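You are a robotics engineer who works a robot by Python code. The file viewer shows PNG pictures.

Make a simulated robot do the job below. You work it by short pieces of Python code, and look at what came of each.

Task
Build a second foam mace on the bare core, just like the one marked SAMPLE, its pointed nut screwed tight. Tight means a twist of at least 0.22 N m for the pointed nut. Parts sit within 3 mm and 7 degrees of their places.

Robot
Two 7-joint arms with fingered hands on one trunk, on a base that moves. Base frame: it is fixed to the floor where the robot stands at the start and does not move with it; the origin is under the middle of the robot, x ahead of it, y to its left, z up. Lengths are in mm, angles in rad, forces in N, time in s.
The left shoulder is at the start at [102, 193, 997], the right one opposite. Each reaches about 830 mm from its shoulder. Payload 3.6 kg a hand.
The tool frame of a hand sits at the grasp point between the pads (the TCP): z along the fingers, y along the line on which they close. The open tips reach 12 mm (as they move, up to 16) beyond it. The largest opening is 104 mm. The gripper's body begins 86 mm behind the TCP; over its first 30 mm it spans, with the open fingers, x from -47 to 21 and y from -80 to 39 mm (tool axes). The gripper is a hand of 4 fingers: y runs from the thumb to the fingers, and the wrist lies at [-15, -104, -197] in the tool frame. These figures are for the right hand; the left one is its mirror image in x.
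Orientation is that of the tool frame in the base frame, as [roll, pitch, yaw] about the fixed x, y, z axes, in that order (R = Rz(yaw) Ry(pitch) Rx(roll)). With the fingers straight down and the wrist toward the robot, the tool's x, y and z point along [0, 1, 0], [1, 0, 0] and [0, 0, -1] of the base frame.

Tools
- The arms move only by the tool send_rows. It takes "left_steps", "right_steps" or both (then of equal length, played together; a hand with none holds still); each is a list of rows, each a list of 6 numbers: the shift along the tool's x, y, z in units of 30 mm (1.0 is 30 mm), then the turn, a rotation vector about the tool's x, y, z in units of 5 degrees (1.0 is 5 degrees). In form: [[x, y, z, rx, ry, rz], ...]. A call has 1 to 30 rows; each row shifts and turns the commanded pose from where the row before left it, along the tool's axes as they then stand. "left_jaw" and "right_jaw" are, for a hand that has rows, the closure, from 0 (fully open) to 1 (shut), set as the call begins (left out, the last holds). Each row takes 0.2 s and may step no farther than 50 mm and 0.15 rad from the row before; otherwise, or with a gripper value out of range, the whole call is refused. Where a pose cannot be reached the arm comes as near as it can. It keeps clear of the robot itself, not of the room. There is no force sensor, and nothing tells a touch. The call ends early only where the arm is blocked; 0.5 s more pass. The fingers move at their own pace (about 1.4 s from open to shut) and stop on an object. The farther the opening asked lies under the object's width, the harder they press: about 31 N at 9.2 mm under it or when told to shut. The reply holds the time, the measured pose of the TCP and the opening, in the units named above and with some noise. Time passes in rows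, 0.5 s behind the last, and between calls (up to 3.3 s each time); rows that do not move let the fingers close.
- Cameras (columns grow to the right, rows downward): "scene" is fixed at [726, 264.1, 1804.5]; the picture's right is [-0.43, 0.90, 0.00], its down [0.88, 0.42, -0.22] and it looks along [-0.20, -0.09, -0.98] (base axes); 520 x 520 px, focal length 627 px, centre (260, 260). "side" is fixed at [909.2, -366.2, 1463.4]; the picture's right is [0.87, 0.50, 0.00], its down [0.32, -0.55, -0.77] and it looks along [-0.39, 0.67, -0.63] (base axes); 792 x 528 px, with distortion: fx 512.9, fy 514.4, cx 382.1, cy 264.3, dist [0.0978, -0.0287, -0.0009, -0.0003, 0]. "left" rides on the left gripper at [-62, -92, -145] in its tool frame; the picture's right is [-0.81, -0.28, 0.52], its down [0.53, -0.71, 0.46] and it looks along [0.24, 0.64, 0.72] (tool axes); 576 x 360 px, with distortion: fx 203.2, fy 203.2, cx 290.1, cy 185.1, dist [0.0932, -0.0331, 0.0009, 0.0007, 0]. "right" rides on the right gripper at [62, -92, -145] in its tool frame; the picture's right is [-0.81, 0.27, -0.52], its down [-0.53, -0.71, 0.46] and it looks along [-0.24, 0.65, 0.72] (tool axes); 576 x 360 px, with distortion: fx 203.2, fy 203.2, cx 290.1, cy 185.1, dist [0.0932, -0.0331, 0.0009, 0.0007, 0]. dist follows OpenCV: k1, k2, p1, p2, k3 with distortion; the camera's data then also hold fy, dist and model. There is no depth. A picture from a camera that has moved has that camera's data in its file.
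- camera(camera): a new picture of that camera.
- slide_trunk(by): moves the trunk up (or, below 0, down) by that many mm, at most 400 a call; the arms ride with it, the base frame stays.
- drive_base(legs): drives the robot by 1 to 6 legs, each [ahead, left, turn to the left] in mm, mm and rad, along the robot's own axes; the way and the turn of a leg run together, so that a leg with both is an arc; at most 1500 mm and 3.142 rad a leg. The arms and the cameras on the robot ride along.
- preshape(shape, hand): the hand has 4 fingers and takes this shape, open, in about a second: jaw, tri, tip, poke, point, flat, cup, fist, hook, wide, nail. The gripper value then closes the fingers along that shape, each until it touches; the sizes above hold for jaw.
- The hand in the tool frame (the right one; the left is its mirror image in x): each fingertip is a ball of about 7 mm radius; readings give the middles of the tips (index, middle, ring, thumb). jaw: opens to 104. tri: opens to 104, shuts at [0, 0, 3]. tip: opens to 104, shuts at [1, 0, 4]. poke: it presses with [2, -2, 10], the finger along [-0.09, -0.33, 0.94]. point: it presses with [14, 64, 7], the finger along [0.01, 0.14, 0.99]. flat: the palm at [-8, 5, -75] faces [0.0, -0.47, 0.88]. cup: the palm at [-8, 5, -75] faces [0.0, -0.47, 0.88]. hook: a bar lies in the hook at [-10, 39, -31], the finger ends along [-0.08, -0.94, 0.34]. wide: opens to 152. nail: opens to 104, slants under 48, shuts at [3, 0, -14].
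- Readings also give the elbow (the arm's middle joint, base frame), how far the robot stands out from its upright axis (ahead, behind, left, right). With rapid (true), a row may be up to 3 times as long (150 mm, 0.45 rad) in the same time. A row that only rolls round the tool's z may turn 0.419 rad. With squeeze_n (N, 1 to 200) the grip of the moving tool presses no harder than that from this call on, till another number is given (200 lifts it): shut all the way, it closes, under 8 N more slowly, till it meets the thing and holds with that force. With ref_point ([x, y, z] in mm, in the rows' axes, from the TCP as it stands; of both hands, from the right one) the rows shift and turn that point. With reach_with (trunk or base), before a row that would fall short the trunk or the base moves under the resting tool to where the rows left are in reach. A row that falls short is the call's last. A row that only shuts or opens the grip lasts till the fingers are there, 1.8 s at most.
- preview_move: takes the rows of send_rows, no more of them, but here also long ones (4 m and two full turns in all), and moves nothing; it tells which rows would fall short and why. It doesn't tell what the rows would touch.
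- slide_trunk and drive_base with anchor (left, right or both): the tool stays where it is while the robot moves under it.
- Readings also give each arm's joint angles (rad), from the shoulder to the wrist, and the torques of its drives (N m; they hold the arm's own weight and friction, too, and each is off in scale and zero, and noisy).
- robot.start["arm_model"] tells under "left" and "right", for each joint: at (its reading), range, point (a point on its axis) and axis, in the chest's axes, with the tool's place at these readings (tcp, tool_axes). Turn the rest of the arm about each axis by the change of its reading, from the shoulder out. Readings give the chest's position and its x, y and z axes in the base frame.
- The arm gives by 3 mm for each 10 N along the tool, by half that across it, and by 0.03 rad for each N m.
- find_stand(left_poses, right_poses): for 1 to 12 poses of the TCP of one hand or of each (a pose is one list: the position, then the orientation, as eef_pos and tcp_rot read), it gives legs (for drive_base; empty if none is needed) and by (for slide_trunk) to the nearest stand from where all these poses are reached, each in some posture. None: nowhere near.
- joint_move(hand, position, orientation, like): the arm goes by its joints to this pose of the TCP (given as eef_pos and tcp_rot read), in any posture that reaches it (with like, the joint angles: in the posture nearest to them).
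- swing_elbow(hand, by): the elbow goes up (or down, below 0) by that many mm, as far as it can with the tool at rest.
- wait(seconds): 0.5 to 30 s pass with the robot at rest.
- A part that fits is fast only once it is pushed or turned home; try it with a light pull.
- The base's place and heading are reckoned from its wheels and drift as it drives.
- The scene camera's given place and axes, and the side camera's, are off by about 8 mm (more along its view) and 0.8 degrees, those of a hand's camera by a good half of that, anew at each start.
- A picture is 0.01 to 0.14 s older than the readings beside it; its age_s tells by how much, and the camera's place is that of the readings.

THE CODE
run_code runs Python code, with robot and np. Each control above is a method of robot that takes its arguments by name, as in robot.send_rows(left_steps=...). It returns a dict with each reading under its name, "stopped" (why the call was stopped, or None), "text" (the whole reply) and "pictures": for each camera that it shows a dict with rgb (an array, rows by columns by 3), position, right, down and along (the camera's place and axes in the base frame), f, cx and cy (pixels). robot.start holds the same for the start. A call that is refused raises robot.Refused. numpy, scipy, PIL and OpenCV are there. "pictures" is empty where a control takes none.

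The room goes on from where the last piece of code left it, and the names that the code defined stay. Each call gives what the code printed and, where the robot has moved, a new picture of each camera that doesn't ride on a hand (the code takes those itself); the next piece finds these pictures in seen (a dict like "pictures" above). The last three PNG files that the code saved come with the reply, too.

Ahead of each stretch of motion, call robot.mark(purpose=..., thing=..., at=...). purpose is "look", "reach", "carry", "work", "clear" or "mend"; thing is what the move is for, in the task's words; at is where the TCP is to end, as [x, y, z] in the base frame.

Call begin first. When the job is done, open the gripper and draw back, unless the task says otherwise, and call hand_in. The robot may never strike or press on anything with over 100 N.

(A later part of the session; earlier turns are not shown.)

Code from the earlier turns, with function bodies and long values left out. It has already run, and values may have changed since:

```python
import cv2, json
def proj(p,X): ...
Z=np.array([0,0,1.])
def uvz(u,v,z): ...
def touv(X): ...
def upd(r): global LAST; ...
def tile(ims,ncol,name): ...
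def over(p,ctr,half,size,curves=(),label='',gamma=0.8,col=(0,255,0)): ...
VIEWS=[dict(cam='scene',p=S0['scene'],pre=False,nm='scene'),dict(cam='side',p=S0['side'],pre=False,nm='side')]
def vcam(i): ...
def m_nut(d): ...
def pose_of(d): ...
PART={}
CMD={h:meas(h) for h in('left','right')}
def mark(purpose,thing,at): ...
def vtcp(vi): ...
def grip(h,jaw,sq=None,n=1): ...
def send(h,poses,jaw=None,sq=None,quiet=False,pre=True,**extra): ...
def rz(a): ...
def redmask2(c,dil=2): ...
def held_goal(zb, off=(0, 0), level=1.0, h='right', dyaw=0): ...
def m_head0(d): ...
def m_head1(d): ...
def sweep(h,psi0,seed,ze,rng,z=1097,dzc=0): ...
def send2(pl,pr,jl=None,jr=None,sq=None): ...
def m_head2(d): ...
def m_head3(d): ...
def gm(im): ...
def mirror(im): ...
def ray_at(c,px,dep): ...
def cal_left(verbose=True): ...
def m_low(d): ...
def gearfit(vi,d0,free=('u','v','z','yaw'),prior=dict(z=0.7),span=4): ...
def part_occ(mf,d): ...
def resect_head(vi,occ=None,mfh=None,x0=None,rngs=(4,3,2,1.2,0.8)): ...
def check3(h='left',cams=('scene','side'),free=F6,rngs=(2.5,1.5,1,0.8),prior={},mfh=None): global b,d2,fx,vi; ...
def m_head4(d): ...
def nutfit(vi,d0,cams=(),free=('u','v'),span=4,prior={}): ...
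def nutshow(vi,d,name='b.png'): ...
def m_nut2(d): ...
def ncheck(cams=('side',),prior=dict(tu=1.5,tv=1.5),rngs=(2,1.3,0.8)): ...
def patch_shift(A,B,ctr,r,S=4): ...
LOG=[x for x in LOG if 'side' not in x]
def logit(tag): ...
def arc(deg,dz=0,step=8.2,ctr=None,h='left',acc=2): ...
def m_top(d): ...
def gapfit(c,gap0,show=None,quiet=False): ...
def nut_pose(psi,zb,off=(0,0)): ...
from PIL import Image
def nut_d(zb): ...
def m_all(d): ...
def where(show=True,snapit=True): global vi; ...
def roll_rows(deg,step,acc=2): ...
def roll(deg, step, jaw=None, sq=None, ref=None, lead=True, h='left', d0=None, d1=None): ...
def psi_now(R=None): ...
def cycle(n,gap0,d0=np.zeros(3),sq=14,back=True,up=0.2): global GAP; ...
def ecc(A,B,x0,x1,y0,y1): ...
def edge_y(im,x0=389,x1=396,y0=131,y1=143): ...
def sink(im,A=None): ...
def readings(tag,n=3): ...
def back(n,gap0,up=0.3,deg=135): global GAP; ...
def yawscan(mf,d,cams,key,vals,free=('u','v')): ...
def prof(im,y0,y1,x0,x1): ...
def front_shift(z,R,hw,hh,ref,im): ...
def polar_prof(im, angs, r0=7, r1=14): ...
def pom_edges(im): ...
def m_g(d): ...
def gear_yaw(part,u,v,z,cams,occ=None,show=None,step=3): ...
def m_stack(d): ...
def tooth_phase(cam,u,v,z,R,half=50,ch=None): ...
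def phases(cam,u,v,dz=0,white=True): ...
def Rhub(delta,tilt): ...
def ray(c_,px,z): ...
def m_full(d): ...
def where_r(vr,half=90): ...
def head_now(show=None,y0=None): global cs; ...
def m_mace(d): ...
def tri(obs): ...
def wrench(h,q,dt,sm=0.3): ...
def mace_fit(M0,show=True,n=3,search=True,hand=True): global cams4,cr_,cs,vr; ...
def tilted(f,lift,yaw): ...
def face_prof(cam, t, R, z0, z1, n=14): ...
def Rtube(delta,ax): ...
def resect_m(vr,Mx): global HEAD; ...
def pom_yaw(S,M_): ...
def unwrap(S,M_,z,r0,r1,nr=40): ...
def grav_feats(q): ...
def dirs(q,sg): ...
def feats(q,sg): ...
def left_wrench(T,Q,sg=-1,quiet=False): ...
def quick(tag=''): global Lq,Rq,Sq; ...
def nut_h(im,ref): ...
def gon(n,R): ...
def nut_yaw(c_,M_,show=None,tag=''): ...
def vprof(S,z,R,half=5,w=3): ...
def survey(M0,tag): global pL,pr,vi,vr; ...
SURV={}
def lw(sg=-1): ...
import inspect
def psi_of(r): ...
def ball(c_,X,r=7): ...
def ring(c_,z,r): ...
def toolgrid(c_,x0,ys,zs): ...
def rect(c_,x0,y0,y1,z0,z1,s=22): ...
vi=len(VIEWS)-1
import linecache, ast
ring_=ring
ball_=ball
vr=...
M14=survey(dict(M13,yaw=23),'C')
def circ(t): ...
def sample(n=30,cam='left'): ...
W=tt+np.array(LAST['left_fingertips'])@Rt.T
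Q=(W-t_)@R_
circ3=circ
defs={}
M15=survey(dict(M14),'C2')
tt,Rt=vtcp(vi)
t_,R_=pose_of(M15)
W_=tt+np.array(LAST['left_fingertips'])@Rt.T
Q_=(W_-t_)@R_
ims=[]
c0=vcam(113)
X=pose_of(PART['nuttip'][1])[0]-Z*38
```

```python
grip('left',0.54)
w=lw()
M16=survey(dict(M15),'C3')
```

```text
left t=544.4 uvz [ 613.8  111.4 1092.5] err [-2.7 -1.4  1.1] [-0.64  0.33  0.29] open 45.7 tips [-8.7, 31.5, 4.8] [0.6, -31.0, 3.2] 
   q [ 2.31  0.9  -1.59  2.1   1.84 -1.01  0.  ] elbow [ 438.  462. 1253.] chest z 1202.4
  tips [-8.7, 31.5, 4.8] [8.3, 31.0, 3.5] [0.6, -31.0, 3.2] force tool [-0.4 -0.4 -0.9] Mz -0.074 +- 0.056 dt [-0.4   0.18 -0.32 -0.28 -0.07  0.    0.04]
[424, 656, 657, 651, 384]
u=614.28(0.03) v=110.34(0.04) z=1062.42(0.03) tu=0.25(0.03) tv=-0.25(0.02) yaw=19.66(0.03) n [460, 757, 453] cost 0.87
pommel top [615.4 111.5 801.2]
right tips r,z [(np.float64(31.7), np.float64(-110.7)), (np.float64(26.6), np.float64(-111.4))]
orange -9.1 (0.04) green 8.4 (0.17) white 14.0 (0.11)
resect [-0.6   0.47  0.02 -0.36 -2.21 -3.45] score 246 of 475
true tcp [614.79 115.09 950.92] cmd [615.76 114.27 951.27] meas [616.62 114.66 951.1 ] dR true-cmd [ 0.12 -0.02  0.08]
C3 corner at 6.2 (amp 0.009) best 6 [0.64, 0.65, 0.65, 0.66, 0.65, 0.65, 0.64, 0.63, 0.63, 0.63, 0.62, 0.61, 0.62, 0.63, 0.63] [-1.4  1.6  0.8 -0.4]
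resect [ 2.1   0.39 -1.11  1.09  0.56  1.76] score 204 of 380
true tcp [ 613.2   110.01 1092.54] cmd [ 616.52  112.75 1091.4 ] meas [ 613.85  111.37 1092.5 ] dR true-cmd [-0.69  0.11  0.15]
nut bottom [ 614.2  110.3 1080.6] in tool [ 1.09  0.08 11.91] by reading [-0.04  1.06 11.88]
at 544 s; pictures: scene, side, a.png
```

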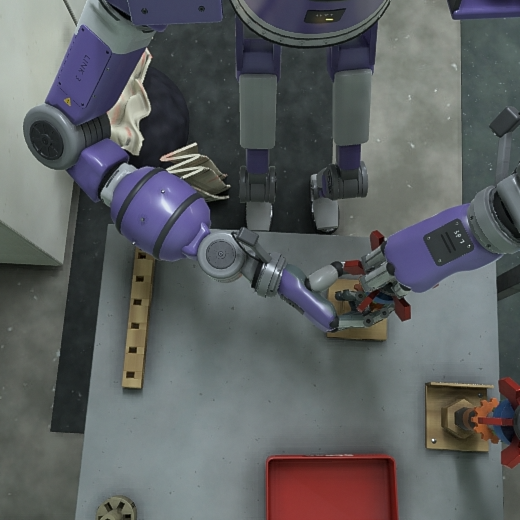

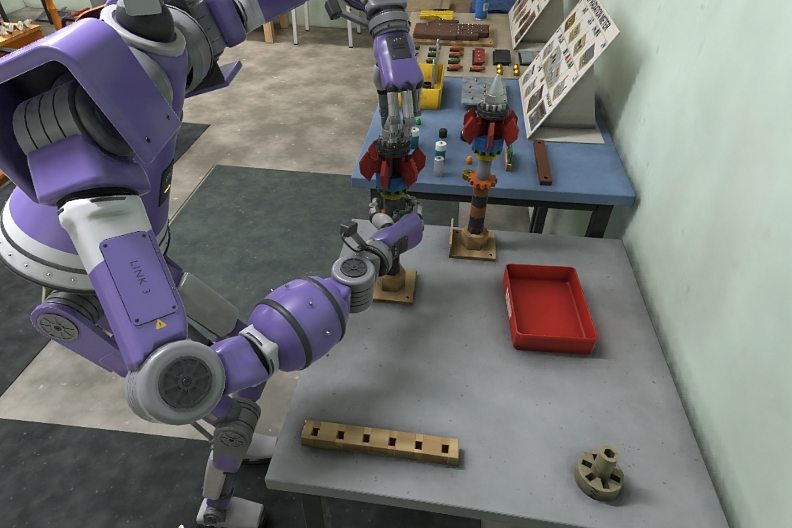

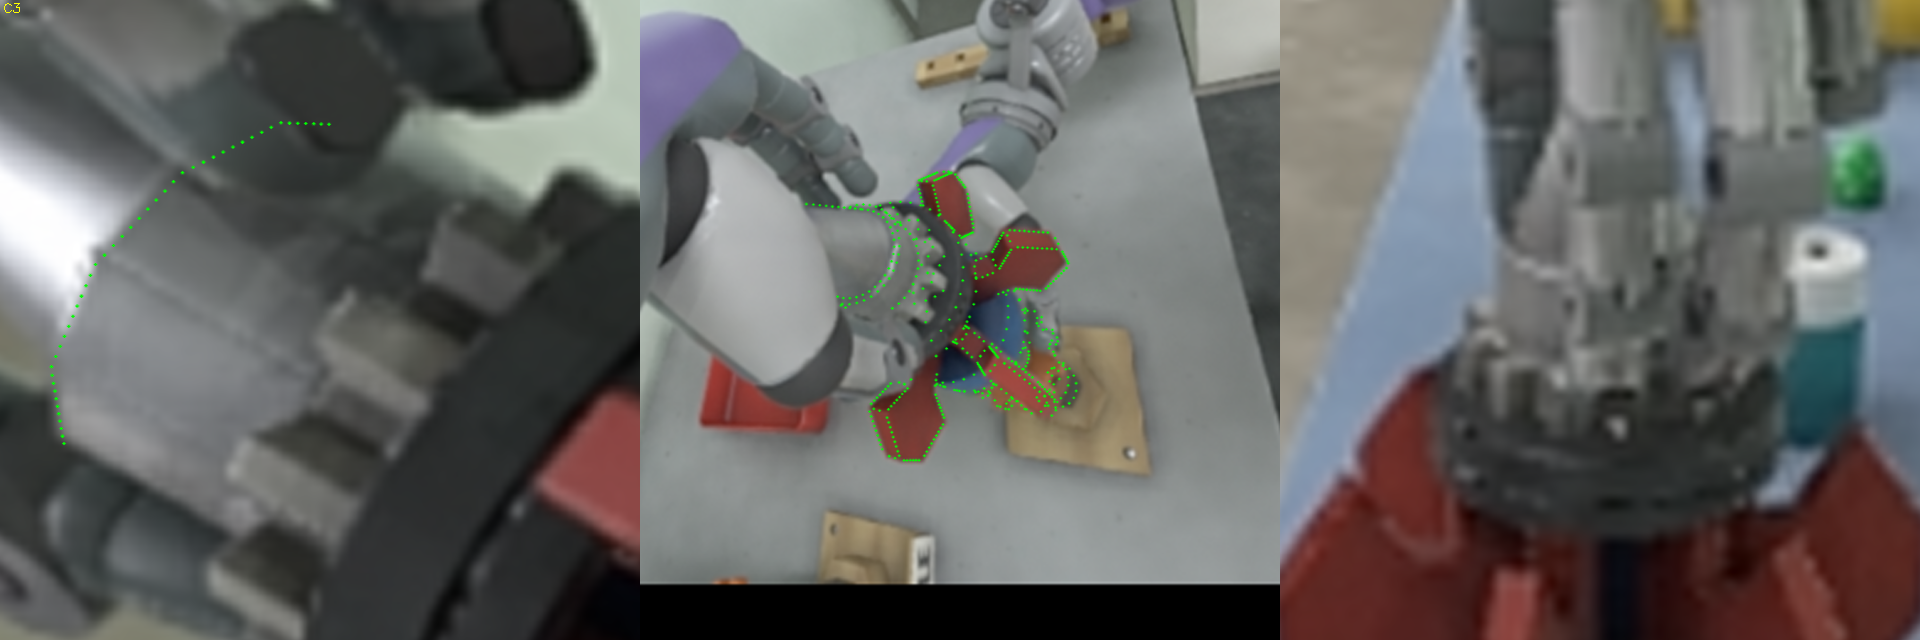

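```python
def unwrap_(c_,M_,r,z0,z1,az0,az1,sa=9,sz=12):
    t,R=pose_of(dict(M_,yaw=0)); aa,zz=np.meshgrid(np.arange(az0,az1,1/sa),np.arange(z1,z0,-1/sz))
    P=t+np.c_[r*np.cos(np.radians(aa.ravel())),r*np.sin(np.radians(aa.ravel())),zz.ravel()]@R.T; uv=proj(c_,P).astype(np.float32)
    return cv2.remap(np.asarray(c_['rgb'],np.float32),uv[:,0].reshape(aa.shape),uv[:,1].reshape(aa.shape),cv2.INTER_CUBIC)
rowsim=[]
for tag in ['lead','t26','rest','C','C3']:
    S=SURV[tag]; c_=vcam(S['vr']); t,R=pose_of(dict(S['M'],yaw=0)); dv=(c_['position']-t)@R; az=np.degrees(np.arctan2(dv[1],dv[0]))
    a0,a1=-210,-70
    n=unwrap_(c_,S['M'],17.1,22,34,a0,a1); g=n.mean(2); g=g/cv2.GaussianBlur(g,(0,0),45); n=np.clip((g-1)*900+128,0,255)[...,None].repeat(3,2)
    w_=unwrap_(c_,S['M'],23.6,9,19,a0,a1); w_=255*np.clip(w_/200,0,1)**0.8
    im=np.vstack([n,w_]).astype(np.uint8).copy()
    for a_ in range(a0,a1,30): cv2.line(im,((a_-a0)*9,0),((a_-a0)*9,im.shape[0]),(255,255,0),1)
    cv2.putText(im,'%s hub %.1f az %.0f'%(tag,S['M']['yaw'],az),(5,20),cv2.FONT_HERSHEY_SIMPLEX,0.7,(255,0,0),2); rowsim.append(im)
tile(rowsim,1,'a.png')
```

```text
at 544 s; pictures: a.png
```

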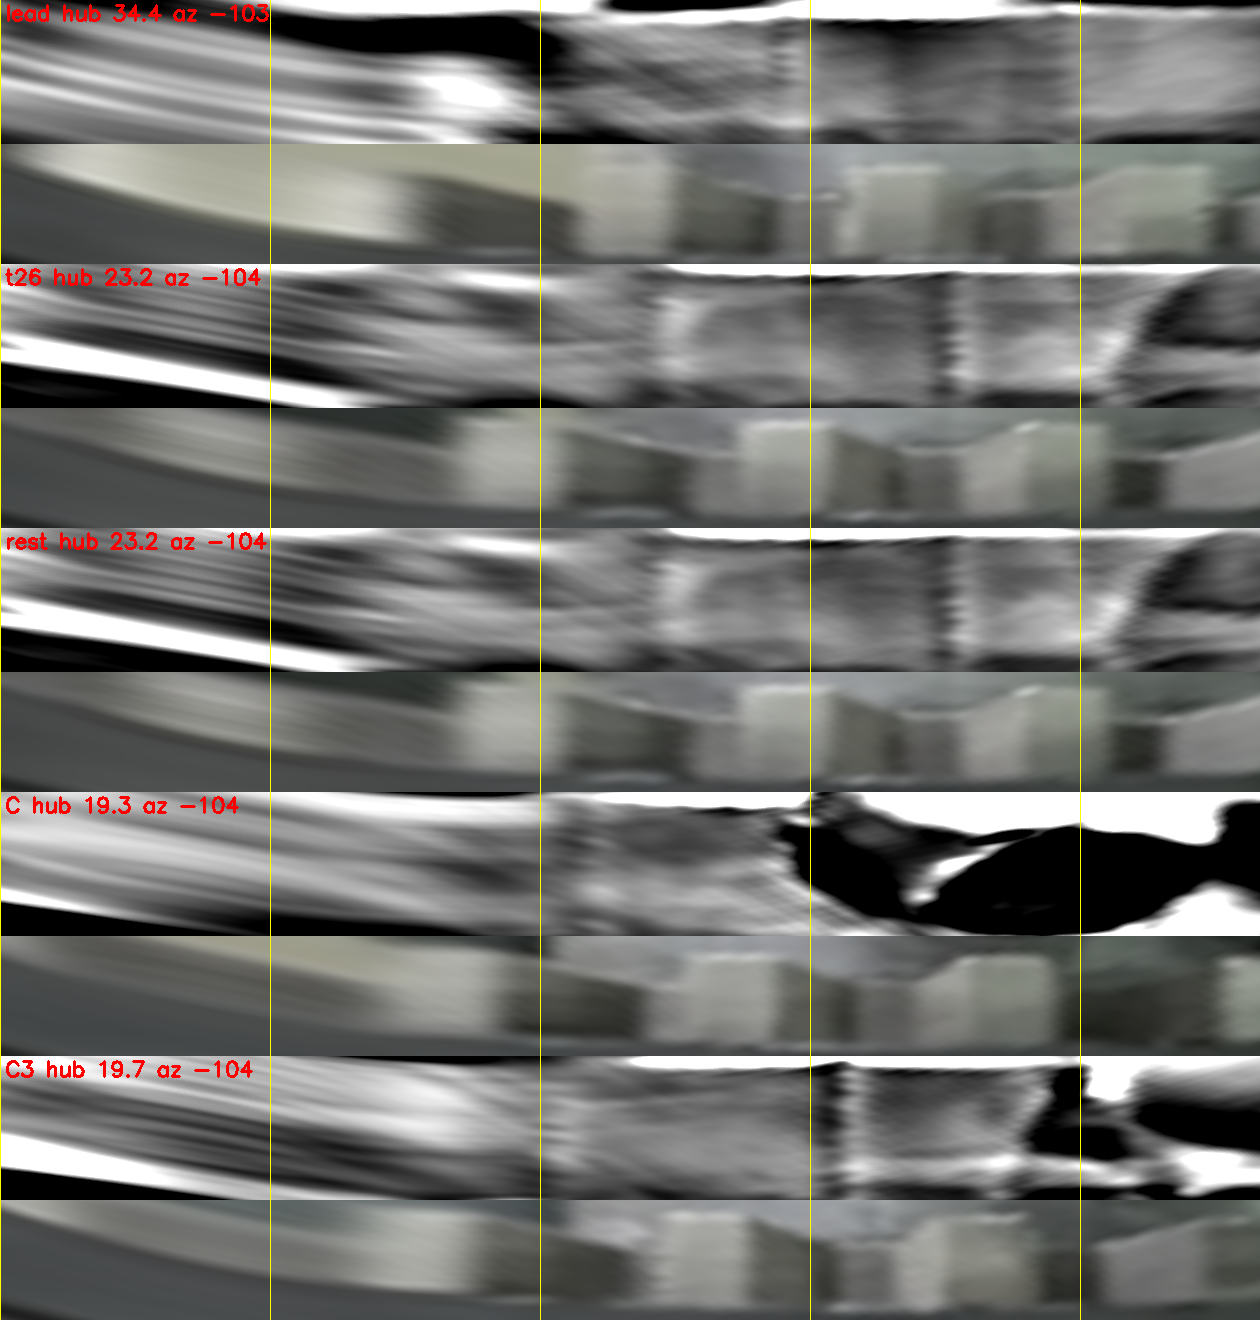

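```python
for n,s in defs['cycle']: print(n,s)
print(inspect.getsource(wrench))
for i in range(38,len(LOG)):
    r=LOG[i]
    if 'right_eef_pos' not in r: continue
    t=r['right_fingertips']
    print(i,'t %.1f'%r['time_s'],touv(r['right_eef_pos']).round(1),r['right_shape'],'op',r['right_opening'],t,'tq',r['right_joint torques'])
```

```text
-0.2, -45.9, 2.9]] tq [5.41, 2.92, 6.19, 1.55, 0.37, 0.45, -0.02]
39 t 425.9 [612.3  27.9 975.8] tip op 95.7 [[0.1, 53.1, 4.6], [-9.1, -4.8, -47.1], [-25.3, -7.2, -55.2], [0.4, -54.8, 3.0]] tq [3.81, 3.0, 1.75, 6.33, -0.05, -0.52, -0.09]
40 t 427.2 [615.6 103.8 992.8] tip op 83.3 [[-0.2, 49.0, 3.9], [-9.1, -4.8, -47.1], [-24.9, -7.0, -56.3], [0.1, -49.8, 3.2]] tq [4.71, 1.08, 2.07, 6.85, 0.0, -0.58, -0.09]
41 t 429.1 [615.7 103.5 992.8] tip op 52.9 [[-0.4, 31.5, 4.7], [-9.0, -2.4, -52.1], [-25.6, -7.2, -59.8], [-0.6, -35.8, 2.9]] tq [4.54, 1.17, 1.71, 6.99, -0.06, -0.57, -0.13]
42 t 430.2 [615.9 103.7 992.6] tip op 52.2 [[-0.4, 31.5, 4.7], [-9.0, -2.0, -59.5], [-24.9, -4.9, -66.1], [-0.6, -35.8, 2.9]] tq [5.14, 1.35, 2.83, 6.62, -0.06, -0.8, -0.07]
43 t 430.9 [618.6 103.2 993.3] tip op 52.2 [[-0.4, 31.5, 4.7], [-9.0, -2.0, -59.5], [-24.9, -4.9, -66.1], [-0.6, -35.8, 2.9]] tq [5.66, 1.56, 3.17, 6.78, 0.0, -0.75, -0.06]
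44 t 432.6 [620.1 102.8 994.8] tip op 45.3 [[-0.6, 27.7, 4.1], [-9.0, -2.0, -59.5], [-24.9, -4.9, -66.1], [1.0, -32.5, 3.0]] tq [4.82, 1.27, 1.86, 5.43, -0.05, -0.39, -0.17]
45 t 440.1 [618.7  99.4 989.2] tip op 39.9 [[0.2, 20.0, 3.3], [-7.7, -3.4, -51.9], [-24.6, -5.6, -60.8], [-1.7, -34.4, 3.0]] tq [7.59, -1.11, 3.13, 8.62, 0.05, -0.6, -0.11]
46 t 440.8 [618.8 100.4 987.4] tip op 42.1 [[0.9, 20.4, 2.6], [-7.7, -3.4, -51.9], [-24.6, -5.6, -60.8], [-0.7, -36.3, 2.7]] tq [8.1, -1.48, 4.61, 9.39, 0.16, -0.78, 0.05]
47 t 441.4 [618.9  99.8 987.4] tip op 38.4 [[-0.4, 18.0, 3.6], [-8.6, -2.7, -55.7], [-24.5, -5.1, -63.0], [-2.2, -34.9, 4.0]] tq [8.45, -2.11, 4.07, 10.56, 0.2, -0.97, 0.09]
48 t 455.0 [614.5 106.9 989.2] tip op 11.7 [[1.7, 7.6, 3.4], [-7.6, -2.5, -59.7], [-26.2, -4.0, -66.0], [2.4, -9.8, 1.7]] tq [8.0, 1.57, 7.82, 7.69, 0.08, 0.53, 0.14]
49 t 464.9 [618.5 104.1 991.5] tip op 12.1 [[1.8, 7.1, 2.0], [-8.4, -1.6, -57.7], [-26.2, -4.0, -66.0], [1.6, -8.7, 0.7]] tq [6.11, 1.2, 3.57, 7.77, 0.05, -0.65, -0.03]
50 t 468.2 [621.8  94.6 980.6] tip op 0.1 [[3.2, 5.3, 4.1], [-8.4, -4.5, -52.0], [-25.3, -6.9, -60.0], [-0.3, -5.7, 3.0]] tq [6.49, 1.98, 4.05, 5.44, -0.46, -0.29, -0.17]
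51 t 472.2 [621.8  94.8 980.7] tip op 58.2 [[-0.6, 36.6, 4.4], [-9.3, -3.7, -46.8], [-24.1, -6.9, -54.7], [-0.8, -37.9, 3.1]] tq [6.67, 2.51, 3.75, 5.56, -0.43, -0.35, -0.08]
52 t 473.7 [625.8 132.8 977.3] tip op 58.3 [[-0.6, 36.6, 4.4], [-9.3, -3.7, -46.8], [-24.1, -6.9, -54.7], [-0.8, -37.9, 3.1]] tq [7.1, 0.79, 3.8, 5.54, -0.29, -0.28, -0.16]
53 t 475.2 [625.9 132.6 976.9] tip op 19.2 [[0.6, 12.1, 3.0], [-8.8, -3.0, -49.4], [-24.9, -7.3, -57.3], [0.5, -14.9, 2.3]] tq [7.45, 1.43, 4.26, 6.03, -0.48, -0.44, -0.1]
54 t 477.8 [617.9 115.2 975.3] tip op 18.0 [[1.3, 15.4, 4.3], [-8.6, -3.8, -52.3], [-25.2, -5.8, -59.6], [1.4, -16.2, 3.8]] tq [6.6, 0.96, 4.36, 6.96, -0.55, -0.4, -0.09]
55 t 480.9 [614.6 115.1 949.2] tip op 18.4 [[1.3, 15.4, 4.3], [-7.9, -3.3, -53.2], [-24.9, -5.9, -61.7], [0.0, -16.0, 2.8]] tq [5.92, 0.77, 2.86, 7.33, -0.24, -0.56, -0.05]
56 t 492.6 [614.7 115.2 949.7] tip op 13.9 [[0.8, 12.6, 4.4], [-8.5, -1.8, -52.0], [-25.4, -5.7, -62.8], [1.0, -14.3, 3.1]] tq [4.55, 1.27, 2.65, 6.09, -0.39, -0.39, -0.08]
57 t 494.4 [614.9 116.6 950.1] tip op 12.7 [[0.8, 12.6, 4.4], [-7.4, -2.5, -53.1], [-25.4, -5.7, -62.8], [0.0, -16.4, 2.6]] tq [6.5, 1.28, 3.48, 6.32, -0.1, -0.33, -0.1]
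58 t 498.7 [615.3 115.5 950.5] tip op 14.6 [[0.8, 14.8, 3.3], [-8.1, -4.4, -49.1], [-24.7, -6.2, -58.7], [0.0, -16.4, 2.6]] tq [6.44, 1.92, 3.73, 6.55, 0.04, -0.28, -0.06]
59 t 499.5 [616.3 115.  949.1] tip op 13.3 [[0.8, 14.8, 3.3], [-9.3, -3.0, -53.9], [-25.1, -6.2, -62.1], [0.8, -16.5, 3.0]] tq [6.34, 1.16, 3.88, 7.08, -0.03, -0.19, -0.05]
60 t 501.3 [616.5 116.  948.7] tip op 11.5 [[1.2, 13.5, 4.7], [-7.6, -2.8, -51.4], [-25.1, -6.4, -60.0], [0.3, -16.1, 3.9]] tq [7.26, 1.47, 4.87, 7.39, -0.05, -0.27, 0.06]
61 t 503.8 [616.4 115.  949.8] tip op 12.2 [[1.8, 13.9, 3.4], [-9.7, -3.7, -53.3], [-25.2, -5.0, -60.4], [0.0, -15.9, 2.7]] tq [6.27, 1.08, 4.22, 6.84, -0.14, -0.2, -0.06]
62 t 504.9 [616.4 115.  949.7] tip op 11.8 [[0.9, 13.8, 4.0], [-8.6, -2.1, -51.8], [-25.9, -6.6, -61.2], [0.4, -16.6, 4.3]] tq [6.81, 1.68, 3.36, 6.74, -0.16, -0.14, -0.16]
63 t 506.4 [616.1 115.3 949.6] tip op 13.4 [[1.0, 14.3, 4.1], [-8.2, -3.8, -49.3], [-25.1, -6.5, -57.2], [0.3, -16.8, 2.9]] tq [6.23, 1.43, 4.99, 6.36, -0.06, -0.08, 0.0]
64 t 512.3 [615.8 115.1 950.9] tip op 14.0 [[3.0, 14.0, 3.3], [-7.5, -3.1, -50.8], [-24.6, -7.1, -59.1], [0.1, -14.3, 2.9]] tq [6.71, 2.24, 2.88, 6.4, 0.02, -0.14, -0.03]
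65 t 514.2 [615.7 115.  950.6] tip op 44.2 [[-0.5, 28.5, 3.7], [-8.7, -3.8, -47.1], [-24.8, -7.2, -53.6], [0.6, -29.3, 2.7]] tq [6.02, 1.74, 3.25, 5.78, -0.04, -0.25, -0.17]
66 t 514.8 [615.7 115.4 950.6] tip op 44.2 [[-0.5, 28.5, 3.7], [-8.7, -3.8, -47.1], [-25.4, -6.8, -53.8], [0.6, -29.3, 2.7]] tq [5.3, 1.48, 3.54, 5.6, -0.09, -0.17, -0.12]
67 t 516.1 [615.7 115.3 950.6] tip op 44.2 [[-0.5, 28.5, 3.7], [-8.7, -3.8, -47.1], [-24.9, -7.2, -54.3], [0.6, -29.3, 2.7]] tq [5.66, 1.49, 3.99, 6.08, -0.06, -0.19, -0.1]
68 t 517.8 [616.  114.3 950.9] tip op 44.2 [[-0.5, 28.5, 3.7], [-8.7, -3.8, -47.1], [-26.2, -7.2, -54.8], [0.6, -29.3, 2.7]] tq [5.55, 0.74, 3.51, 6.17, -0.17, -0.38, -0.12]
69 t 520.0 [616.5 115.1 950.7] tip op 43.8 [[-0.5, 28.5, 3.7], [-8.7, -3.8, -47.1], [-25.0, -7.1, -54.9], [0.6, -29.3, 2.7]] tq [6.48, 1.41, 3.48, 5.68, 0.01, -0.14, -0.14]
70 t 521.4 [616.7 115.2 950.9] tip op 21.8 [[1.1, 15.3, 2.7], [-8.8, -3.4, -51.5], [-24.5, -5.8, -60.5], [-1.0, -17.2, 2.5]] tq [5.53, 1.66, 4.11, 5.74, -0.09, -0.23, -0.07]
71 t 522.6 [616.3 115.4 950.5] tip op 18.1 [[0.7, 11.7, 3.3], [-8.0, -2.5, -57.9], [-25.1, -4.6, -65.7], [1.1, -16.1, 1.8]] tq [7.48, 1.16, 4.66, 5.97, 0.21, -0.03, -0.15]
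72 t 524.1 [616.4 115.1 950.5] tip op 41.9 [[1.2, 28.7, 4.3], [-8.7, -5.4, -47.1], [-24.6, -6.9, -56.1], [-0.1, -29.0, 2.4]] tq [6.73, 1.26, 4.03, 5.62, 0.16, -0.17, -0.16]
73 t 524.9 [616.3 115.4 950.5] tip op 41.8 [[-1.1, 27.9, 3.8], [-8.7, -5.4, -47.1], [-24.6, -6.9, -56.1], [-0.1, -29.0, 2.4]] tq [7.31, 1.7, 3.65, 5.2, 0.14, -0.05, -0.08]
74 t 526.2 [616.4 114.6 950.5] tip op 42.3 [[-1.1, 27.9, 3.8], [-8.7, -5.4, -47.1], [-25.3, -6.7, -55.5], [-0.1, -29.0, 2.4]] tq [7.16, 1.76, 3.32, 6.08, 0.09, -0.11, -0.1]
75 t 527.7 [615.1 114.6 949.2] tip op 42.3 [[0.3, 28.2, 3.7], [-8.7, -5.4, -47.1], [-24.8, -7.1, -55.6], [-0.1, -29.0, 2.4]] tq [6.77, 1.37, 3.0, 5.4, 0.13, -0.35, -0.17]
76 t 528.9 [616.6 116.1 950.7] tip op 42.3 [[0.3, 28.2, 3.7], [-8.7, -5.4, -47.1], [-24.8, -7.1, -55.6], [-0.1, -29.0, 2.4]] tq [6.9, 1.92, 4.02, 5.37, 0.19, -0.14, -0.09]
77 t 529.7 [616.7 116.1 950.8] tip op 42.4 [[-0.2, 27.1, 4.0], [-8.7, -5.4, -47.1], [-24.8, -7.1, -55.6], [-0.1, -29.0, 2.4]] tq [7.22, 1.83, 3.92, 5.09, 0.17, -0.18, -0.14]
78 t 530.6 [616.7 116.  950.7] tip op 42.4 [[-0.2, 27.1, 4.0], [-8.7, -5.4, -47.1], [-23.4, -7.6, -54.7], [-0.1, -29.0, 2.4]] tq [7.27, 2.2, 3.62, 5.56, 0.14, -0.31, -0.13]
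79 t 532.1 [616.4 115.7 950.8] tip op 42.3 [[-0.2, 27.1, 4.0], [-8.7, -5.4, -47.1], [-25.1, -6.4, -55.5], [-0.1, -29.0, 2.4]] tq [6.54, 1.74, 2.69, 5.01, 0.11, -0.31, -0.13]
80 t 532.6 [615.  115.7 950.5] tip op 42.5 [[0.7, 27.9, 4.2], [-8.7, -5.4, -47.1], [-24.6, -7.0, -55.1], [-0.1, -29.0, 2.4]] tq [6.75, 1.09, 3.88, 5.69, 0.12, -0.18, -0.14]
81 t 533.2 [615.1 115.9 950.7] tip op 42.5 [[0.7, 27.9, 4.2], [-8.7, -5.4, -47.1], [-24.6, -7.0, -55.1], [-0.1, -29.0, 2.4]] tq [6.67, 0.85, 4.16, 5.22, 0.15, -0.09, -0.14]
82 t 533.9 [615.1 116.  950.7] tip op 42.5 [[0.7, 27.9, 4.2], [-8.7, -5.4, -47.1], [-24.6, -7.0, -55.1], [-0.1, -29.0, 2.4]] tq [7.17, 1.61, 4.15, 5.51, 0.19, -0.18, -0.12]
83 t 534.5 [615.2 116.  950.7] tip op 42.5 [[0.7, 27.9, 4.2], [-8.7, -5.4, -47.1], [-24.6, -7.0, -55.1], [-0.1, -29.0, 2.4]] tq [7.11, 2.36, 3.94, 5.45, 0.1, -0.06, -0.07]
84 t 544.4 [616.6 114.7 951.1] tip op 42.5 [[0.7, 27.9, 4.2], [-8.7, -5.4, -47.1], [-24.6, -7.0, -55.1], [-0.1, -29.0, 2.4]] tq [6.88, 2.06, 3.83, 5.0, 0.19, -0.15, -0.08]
at 544 s; pictures: none, as the robot has not moved
```

```python
def twist(deg,n,ref=(-0.4,-0.8,0),drift=np.zeros(3),jaw=None,sq=None):
    ref=np.array(ref,float); p,R=CMD['left']; c=p+R@ref; rows_=[]
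    for i in range(n):
        dd=drift/n; rows_.append([float(a) for a in R.T@dd/30]+[0.,0.,float(-deg/n/5)]); c=c+dd; R=R@rz(-deg/n)
    kw=dict(left_steps=rows_,ref_point=[float(x) for x in ref])
    if jaw is not None: kw['left_jaw']=float(jaw)
    if sq is not None: kw['squeeze_n']=sq
    r=upd(robot.send_rows(**kw)); CMD['left']=(c-R@ref,R); return r
p,R=CMD['left']; tgt=p+R@np.array([1.8,0.8,-1.2])
mark('work','pointed nut',tgt)
send('left',[(tgt,R),(tgt,R)],0.79,14); w=lw(); print(circ3(LAST['left_fingertips']))
if w[2]>6: grip('left',0.54)
else:
    rD=twist(-38,3,drift=uvz(0.4,1.2,0))
    grip('left',0.54); rO=LAST
    print('twisted: t',rD['time_s'],touv(rD['left_eef_pos']).round(1),'psi %.2f -> %.2f'%(psi_of(rD),psi_of(rO)),rD['left_opening'],rD['left_fingertips'],circ3(rD['left_fingertips']))
    print(rD['left_joint torques'],rO['left_joint torques'])
    left_wrench([rD['left_joint torques']],[rD['left_joint angles']]); lw()
    M17=survey(dict(M16),'D')
```

```text
{"left joints allow a turn about the tool's z of": [2.967, -3.491]}
left t=545.4 uvz [ 616.6  111.5 1094.7] err [-1.9 -1.3  2.1] [-0.74  0.29  0.29] open 26.4 tips [-9.5, 19.8, 3.6] [-1.3, -22.9, 2.7] 
   q [ 2.32  0.9  -1.59  2.09  1.85 -1.01 -0.  ] elbow [ 438.  463. 1254.] chest z 1202.5
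  tips [-9.5, 19.8, 3.6] [8.8, 21.3, 3.7] [-1.3, -22.9, 2.7] force tool [-0.4 -0.5 -4.2] Mz -0.020 +- 0.056 dt [-1.3  -0.29 -1.48  0.41 -0.19 -0.33 -0.04]
(array([ 1.355, -0.253]), np.float64(22.80235309831774))
left t=547.9 uvz [ 616.   112.9 1092.9] err [-2.4 -0.8  0.3] [-0.41  0.15  0.47] open 46.4 tips [-9.0, 30.8, 3.8] [0.1, -32.1, 2.4] 
   q [ 2.17  0.76 -1.45  1.8   2.2  -1.3  -0.82] elbow [ 477.  434. 1232.] chest z 1200.6
twisted: t 546.7 [ 616.   112.1 1097.5] psi -80.03 -> -80.03 21.2 [[-8.0, 13.0, 2.8], [9.3, 17.8, 3.3], [25.6, -5.2, -64.4], [-4.6, -16.5, 2.6]] (array([ 5.046, -0.442]), np.float64(18.73190839001359))
[10.65, -0.5, 4.15, 0.45, -0.85, 0.51, -0.25] [12.53, -0.32, 7.23, 0.7, 0.46, 0.37, 0.02]
force tool [-3.9 -0.1 -9. ] Mz 0.017 +- 0.054 dt [-2.26 -0.36 -3.1  -0.23 -1.38  0.09 -0.25]
  tips [-9.0, 30.8, 3.8] [9.2, 30.4, 3.8] [0.1, -32.1, 2.4] force tool [ 0.  -0.  -0.7] Mz -0.030 +- 0.054 dt [-0.41 -0.2  -0.04 -0.01 -0.07 -0.05  0.02]
[412, 603, 561, 557, 409]
u=614.83(0.02) v=110.42(0.04) z=1062.54(0.02) tu=0.39(0.03) tv=-0.05(0.02) yaw=17.37(0.04) n [421, 750, 450] cost 0.94
pommel top [615.1 112.2 801.3]
right tips r,z [(np.float64(30.7), np.float64(-112.3)), (np.float64(27.8), np.float64(-113.3))]
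orange -10.3 (0.04) green 2.5 (0.27) white 15.0 (0.05)
resect [-0.84  0.51  0.56  1.11  0.01 -1.8 ] score 256 of 459
true tcp [615.26 115.65 950.99] cmd [615.76 114.27 951.27] meas [615.65 114.95 949.5 ] dR true-cmd [ 0.11  0.05 -0.07]
D corner at 21.7 (amp 0.013) best 22 [0.61, 0.6, 0.59, 0.59, 0.6, 0.6, 0.61, 0.61, 0.62, 0.63, 0.64, 0.64, 0.64, 0.63, 0.63] [ 1.7 -0.9 -0.3  0.4]
resect [ 0.14 -1.44 -1.96  0.09  1.48  3.6 ] score 221 of 424
true tcp [ 615.02  112.1  1095.97] cmd [ 618.4   113.67 1092.6 ] meas [ 615.98  112.87 1092.9 ] dR true-cmd [-0.5  -0.07  0.36]
nut bottom [ 614.8  110.3 1080.7] in tool [ 0.15  1.68 15.24] by reading [-0.57  2.67 12.17]
at 548 s; pictures: scene, side, a.png
```

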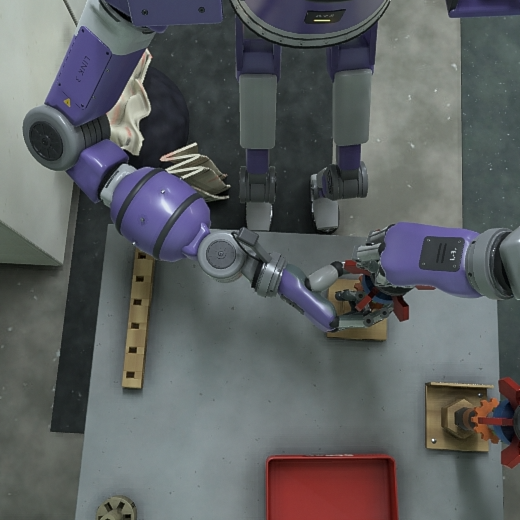

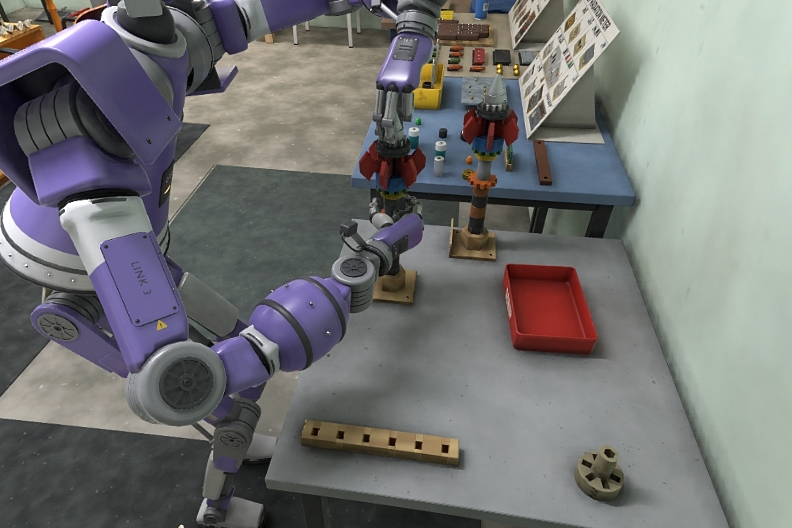

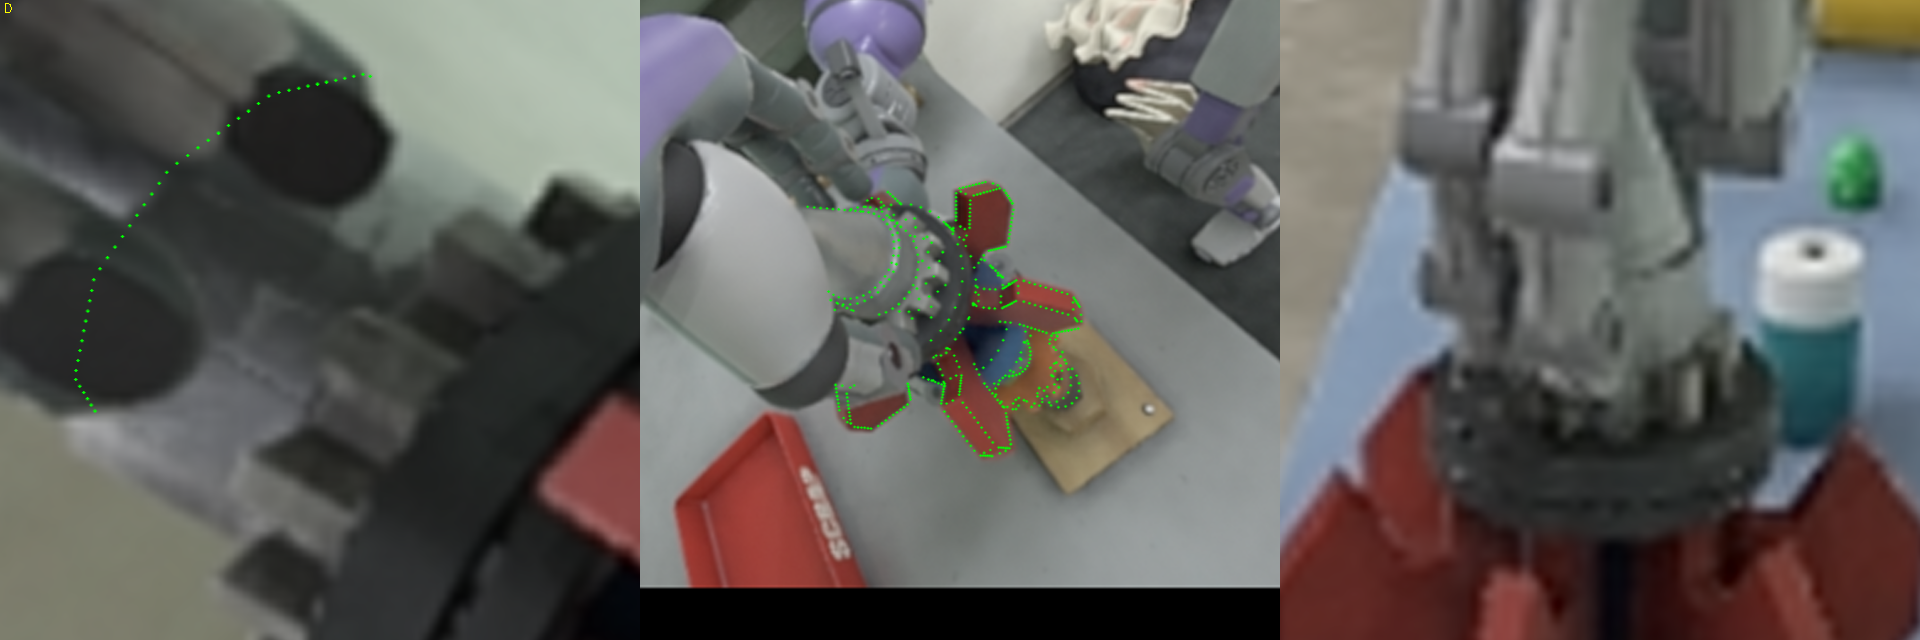

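```python
def strips(tags,key='vr',a0=-160,a1=-50,name='a.png'):
    rowsim=[]
    for tag in tags:
        S=SURV[tag]; c_=vcam(S[key]); t,R=pose_of(dict(S['M'],yaw=0)); dv=(c_['position']-t)@R; az=np.degrees(np.arctan2(dv[1],dv[0]))
        n=unwrap_(c_,S['M'],17.1,19,35,a0,a1); g=n.mean(2); g=g/cv2.GaussianBlur(g,(0,0),25); n=np.clip((g-1)*700+128,0,255)[...,None].repeat(3,2)
        w_=unwrap_(c_,S['M'],23.6,9,19,a0,a1); w_=255*np.clip(w_/200,0,1)**0.8
        im=np.vstack([n,w_]).astype(np.uint8).copy()
        for a_ in range(int(np.ceil(a0/30))*30,a1,30): cv2.line(im,((a_-a0)*9,0),((a_-a0)*9,im.shape[0]),(255,255,0),1); cv2.putText(im,str(a_),((a_-a0)*9+3,im.shape[0]-5),cv2.FONT_HERSHEY_SIMPLEX,0.5,(255,255,0),1)
        cv2.putText(im,'%s hub %.1f az %.0f'%(tag,S['M']['yaw'],az),(5,20),cv2.FONT_HERSHEY_SIMPLEX,0.7,(255,0,0),2); rowsim.append(im)
    tile(rowsim,1,name)
strips(['rest','C3','D'])
ims=[]
for tag in ['rest','C3','D']:
    S=SURV[tag]; c_=vcam(S['vi']); t,R=pose_of(dict(S['M'],yaw=0))
    # top view of the shoulder plane
    xx,yy=np.meshgrid(np.arange(-30,30,0.1),np.arange(30,-30,-0.1)); P=t+np.c_[xx.ravel(),yy.ravel(),np.full(xx.size,32.8)]@R.T; uv=proj(c_,P).astype(np.float32)
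    im=cv2.remap(np.asarray(c_['rgb'],np.float32),uv[:,0].reshape(xx.shape),uv[:,1].reshape(xx.shape),cv2.INTER_CUBIC); im=np.clip((im-50)*1.7,0,255).astype(np.uint8).copy()
    for a_ in range(0,360,30): cv2.line(im,(int(300+200*np.cos(np.radians(a_))),int(300-200*np.sin(np.radians(a_)))),(int(300+230*np.cos(np.radians(a_))),int(300-230*np.sin(np.radians(a_)))),(255,255,0),1)
    ims.append(im)
tile(ims,3,'b.png')
```

```text
at 548 s; pictures: a.png, b.png
```

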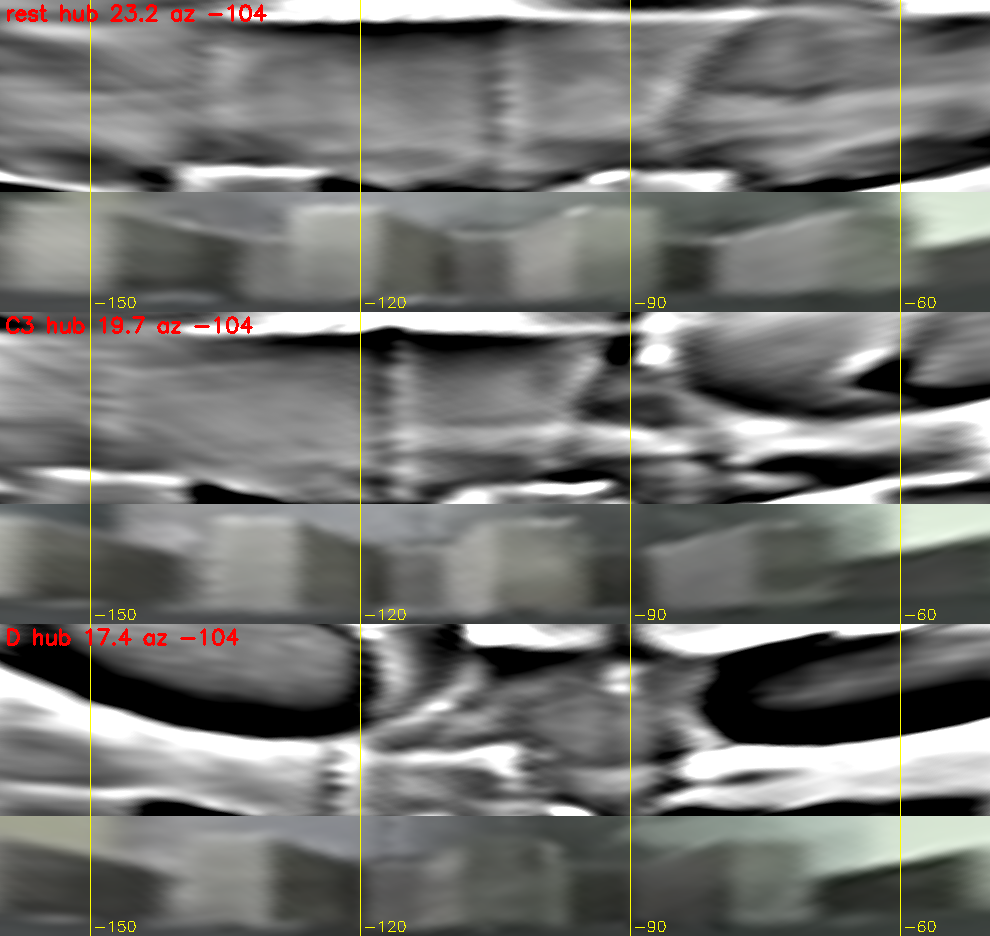

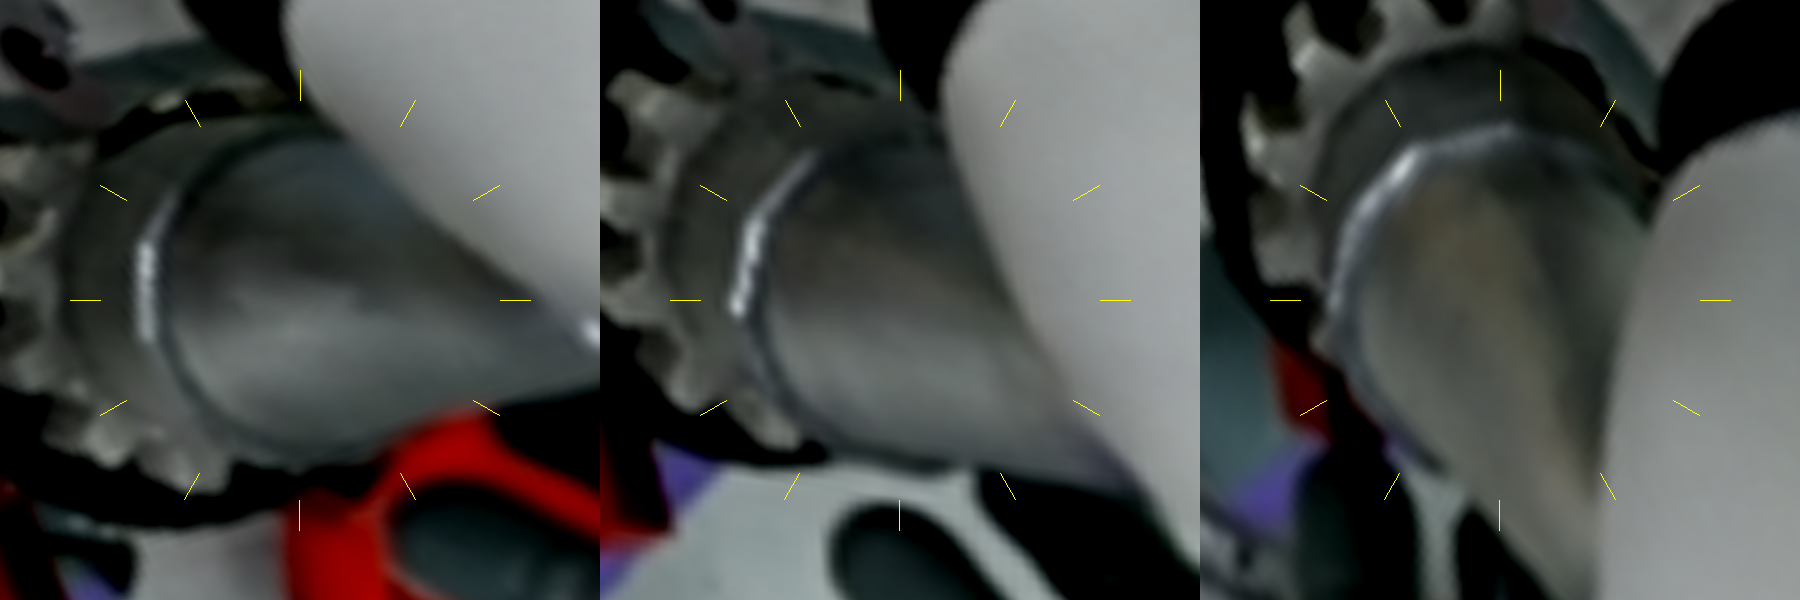

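```python
ims=[]
X=uvz(615.3,111.6,795)
for tag in ['lead','rest','C3','D']:
    S=SURV[tag]; c_=vcam(S['vr']); ims.append(over(c_,proj(c_,X)[0],42,480,[],gamma=0.55,label=tag+' hub %.1f'%S['M']['yaw']))
for tag in ['lead','rest','C3','D']:
    S=SURV[tag]; c_=S['side']; ims.append(over(c_,proj(c_,X)[0],22,480,[],gamma=0.55,label=tag))
tile(ims,4,'a.png')
ims=[]
for tag in ['lead','rest','C3','D']:
    S=SURV[tag]; c_=vcam(S['vi']); ims.append(over(c_,proj(c_,X)[0],26,480,[],gamma=0.6,label=tag))
tile(ims,4,'b.png')
print([k for k in defs if 'pom' in k.lower() or 'hex' in k.lower()])
```

```text
['hexp', 'm_pom', 'pom_edges', 'pom_yaw']
at 548 s; pictures: a.png, b.png
```

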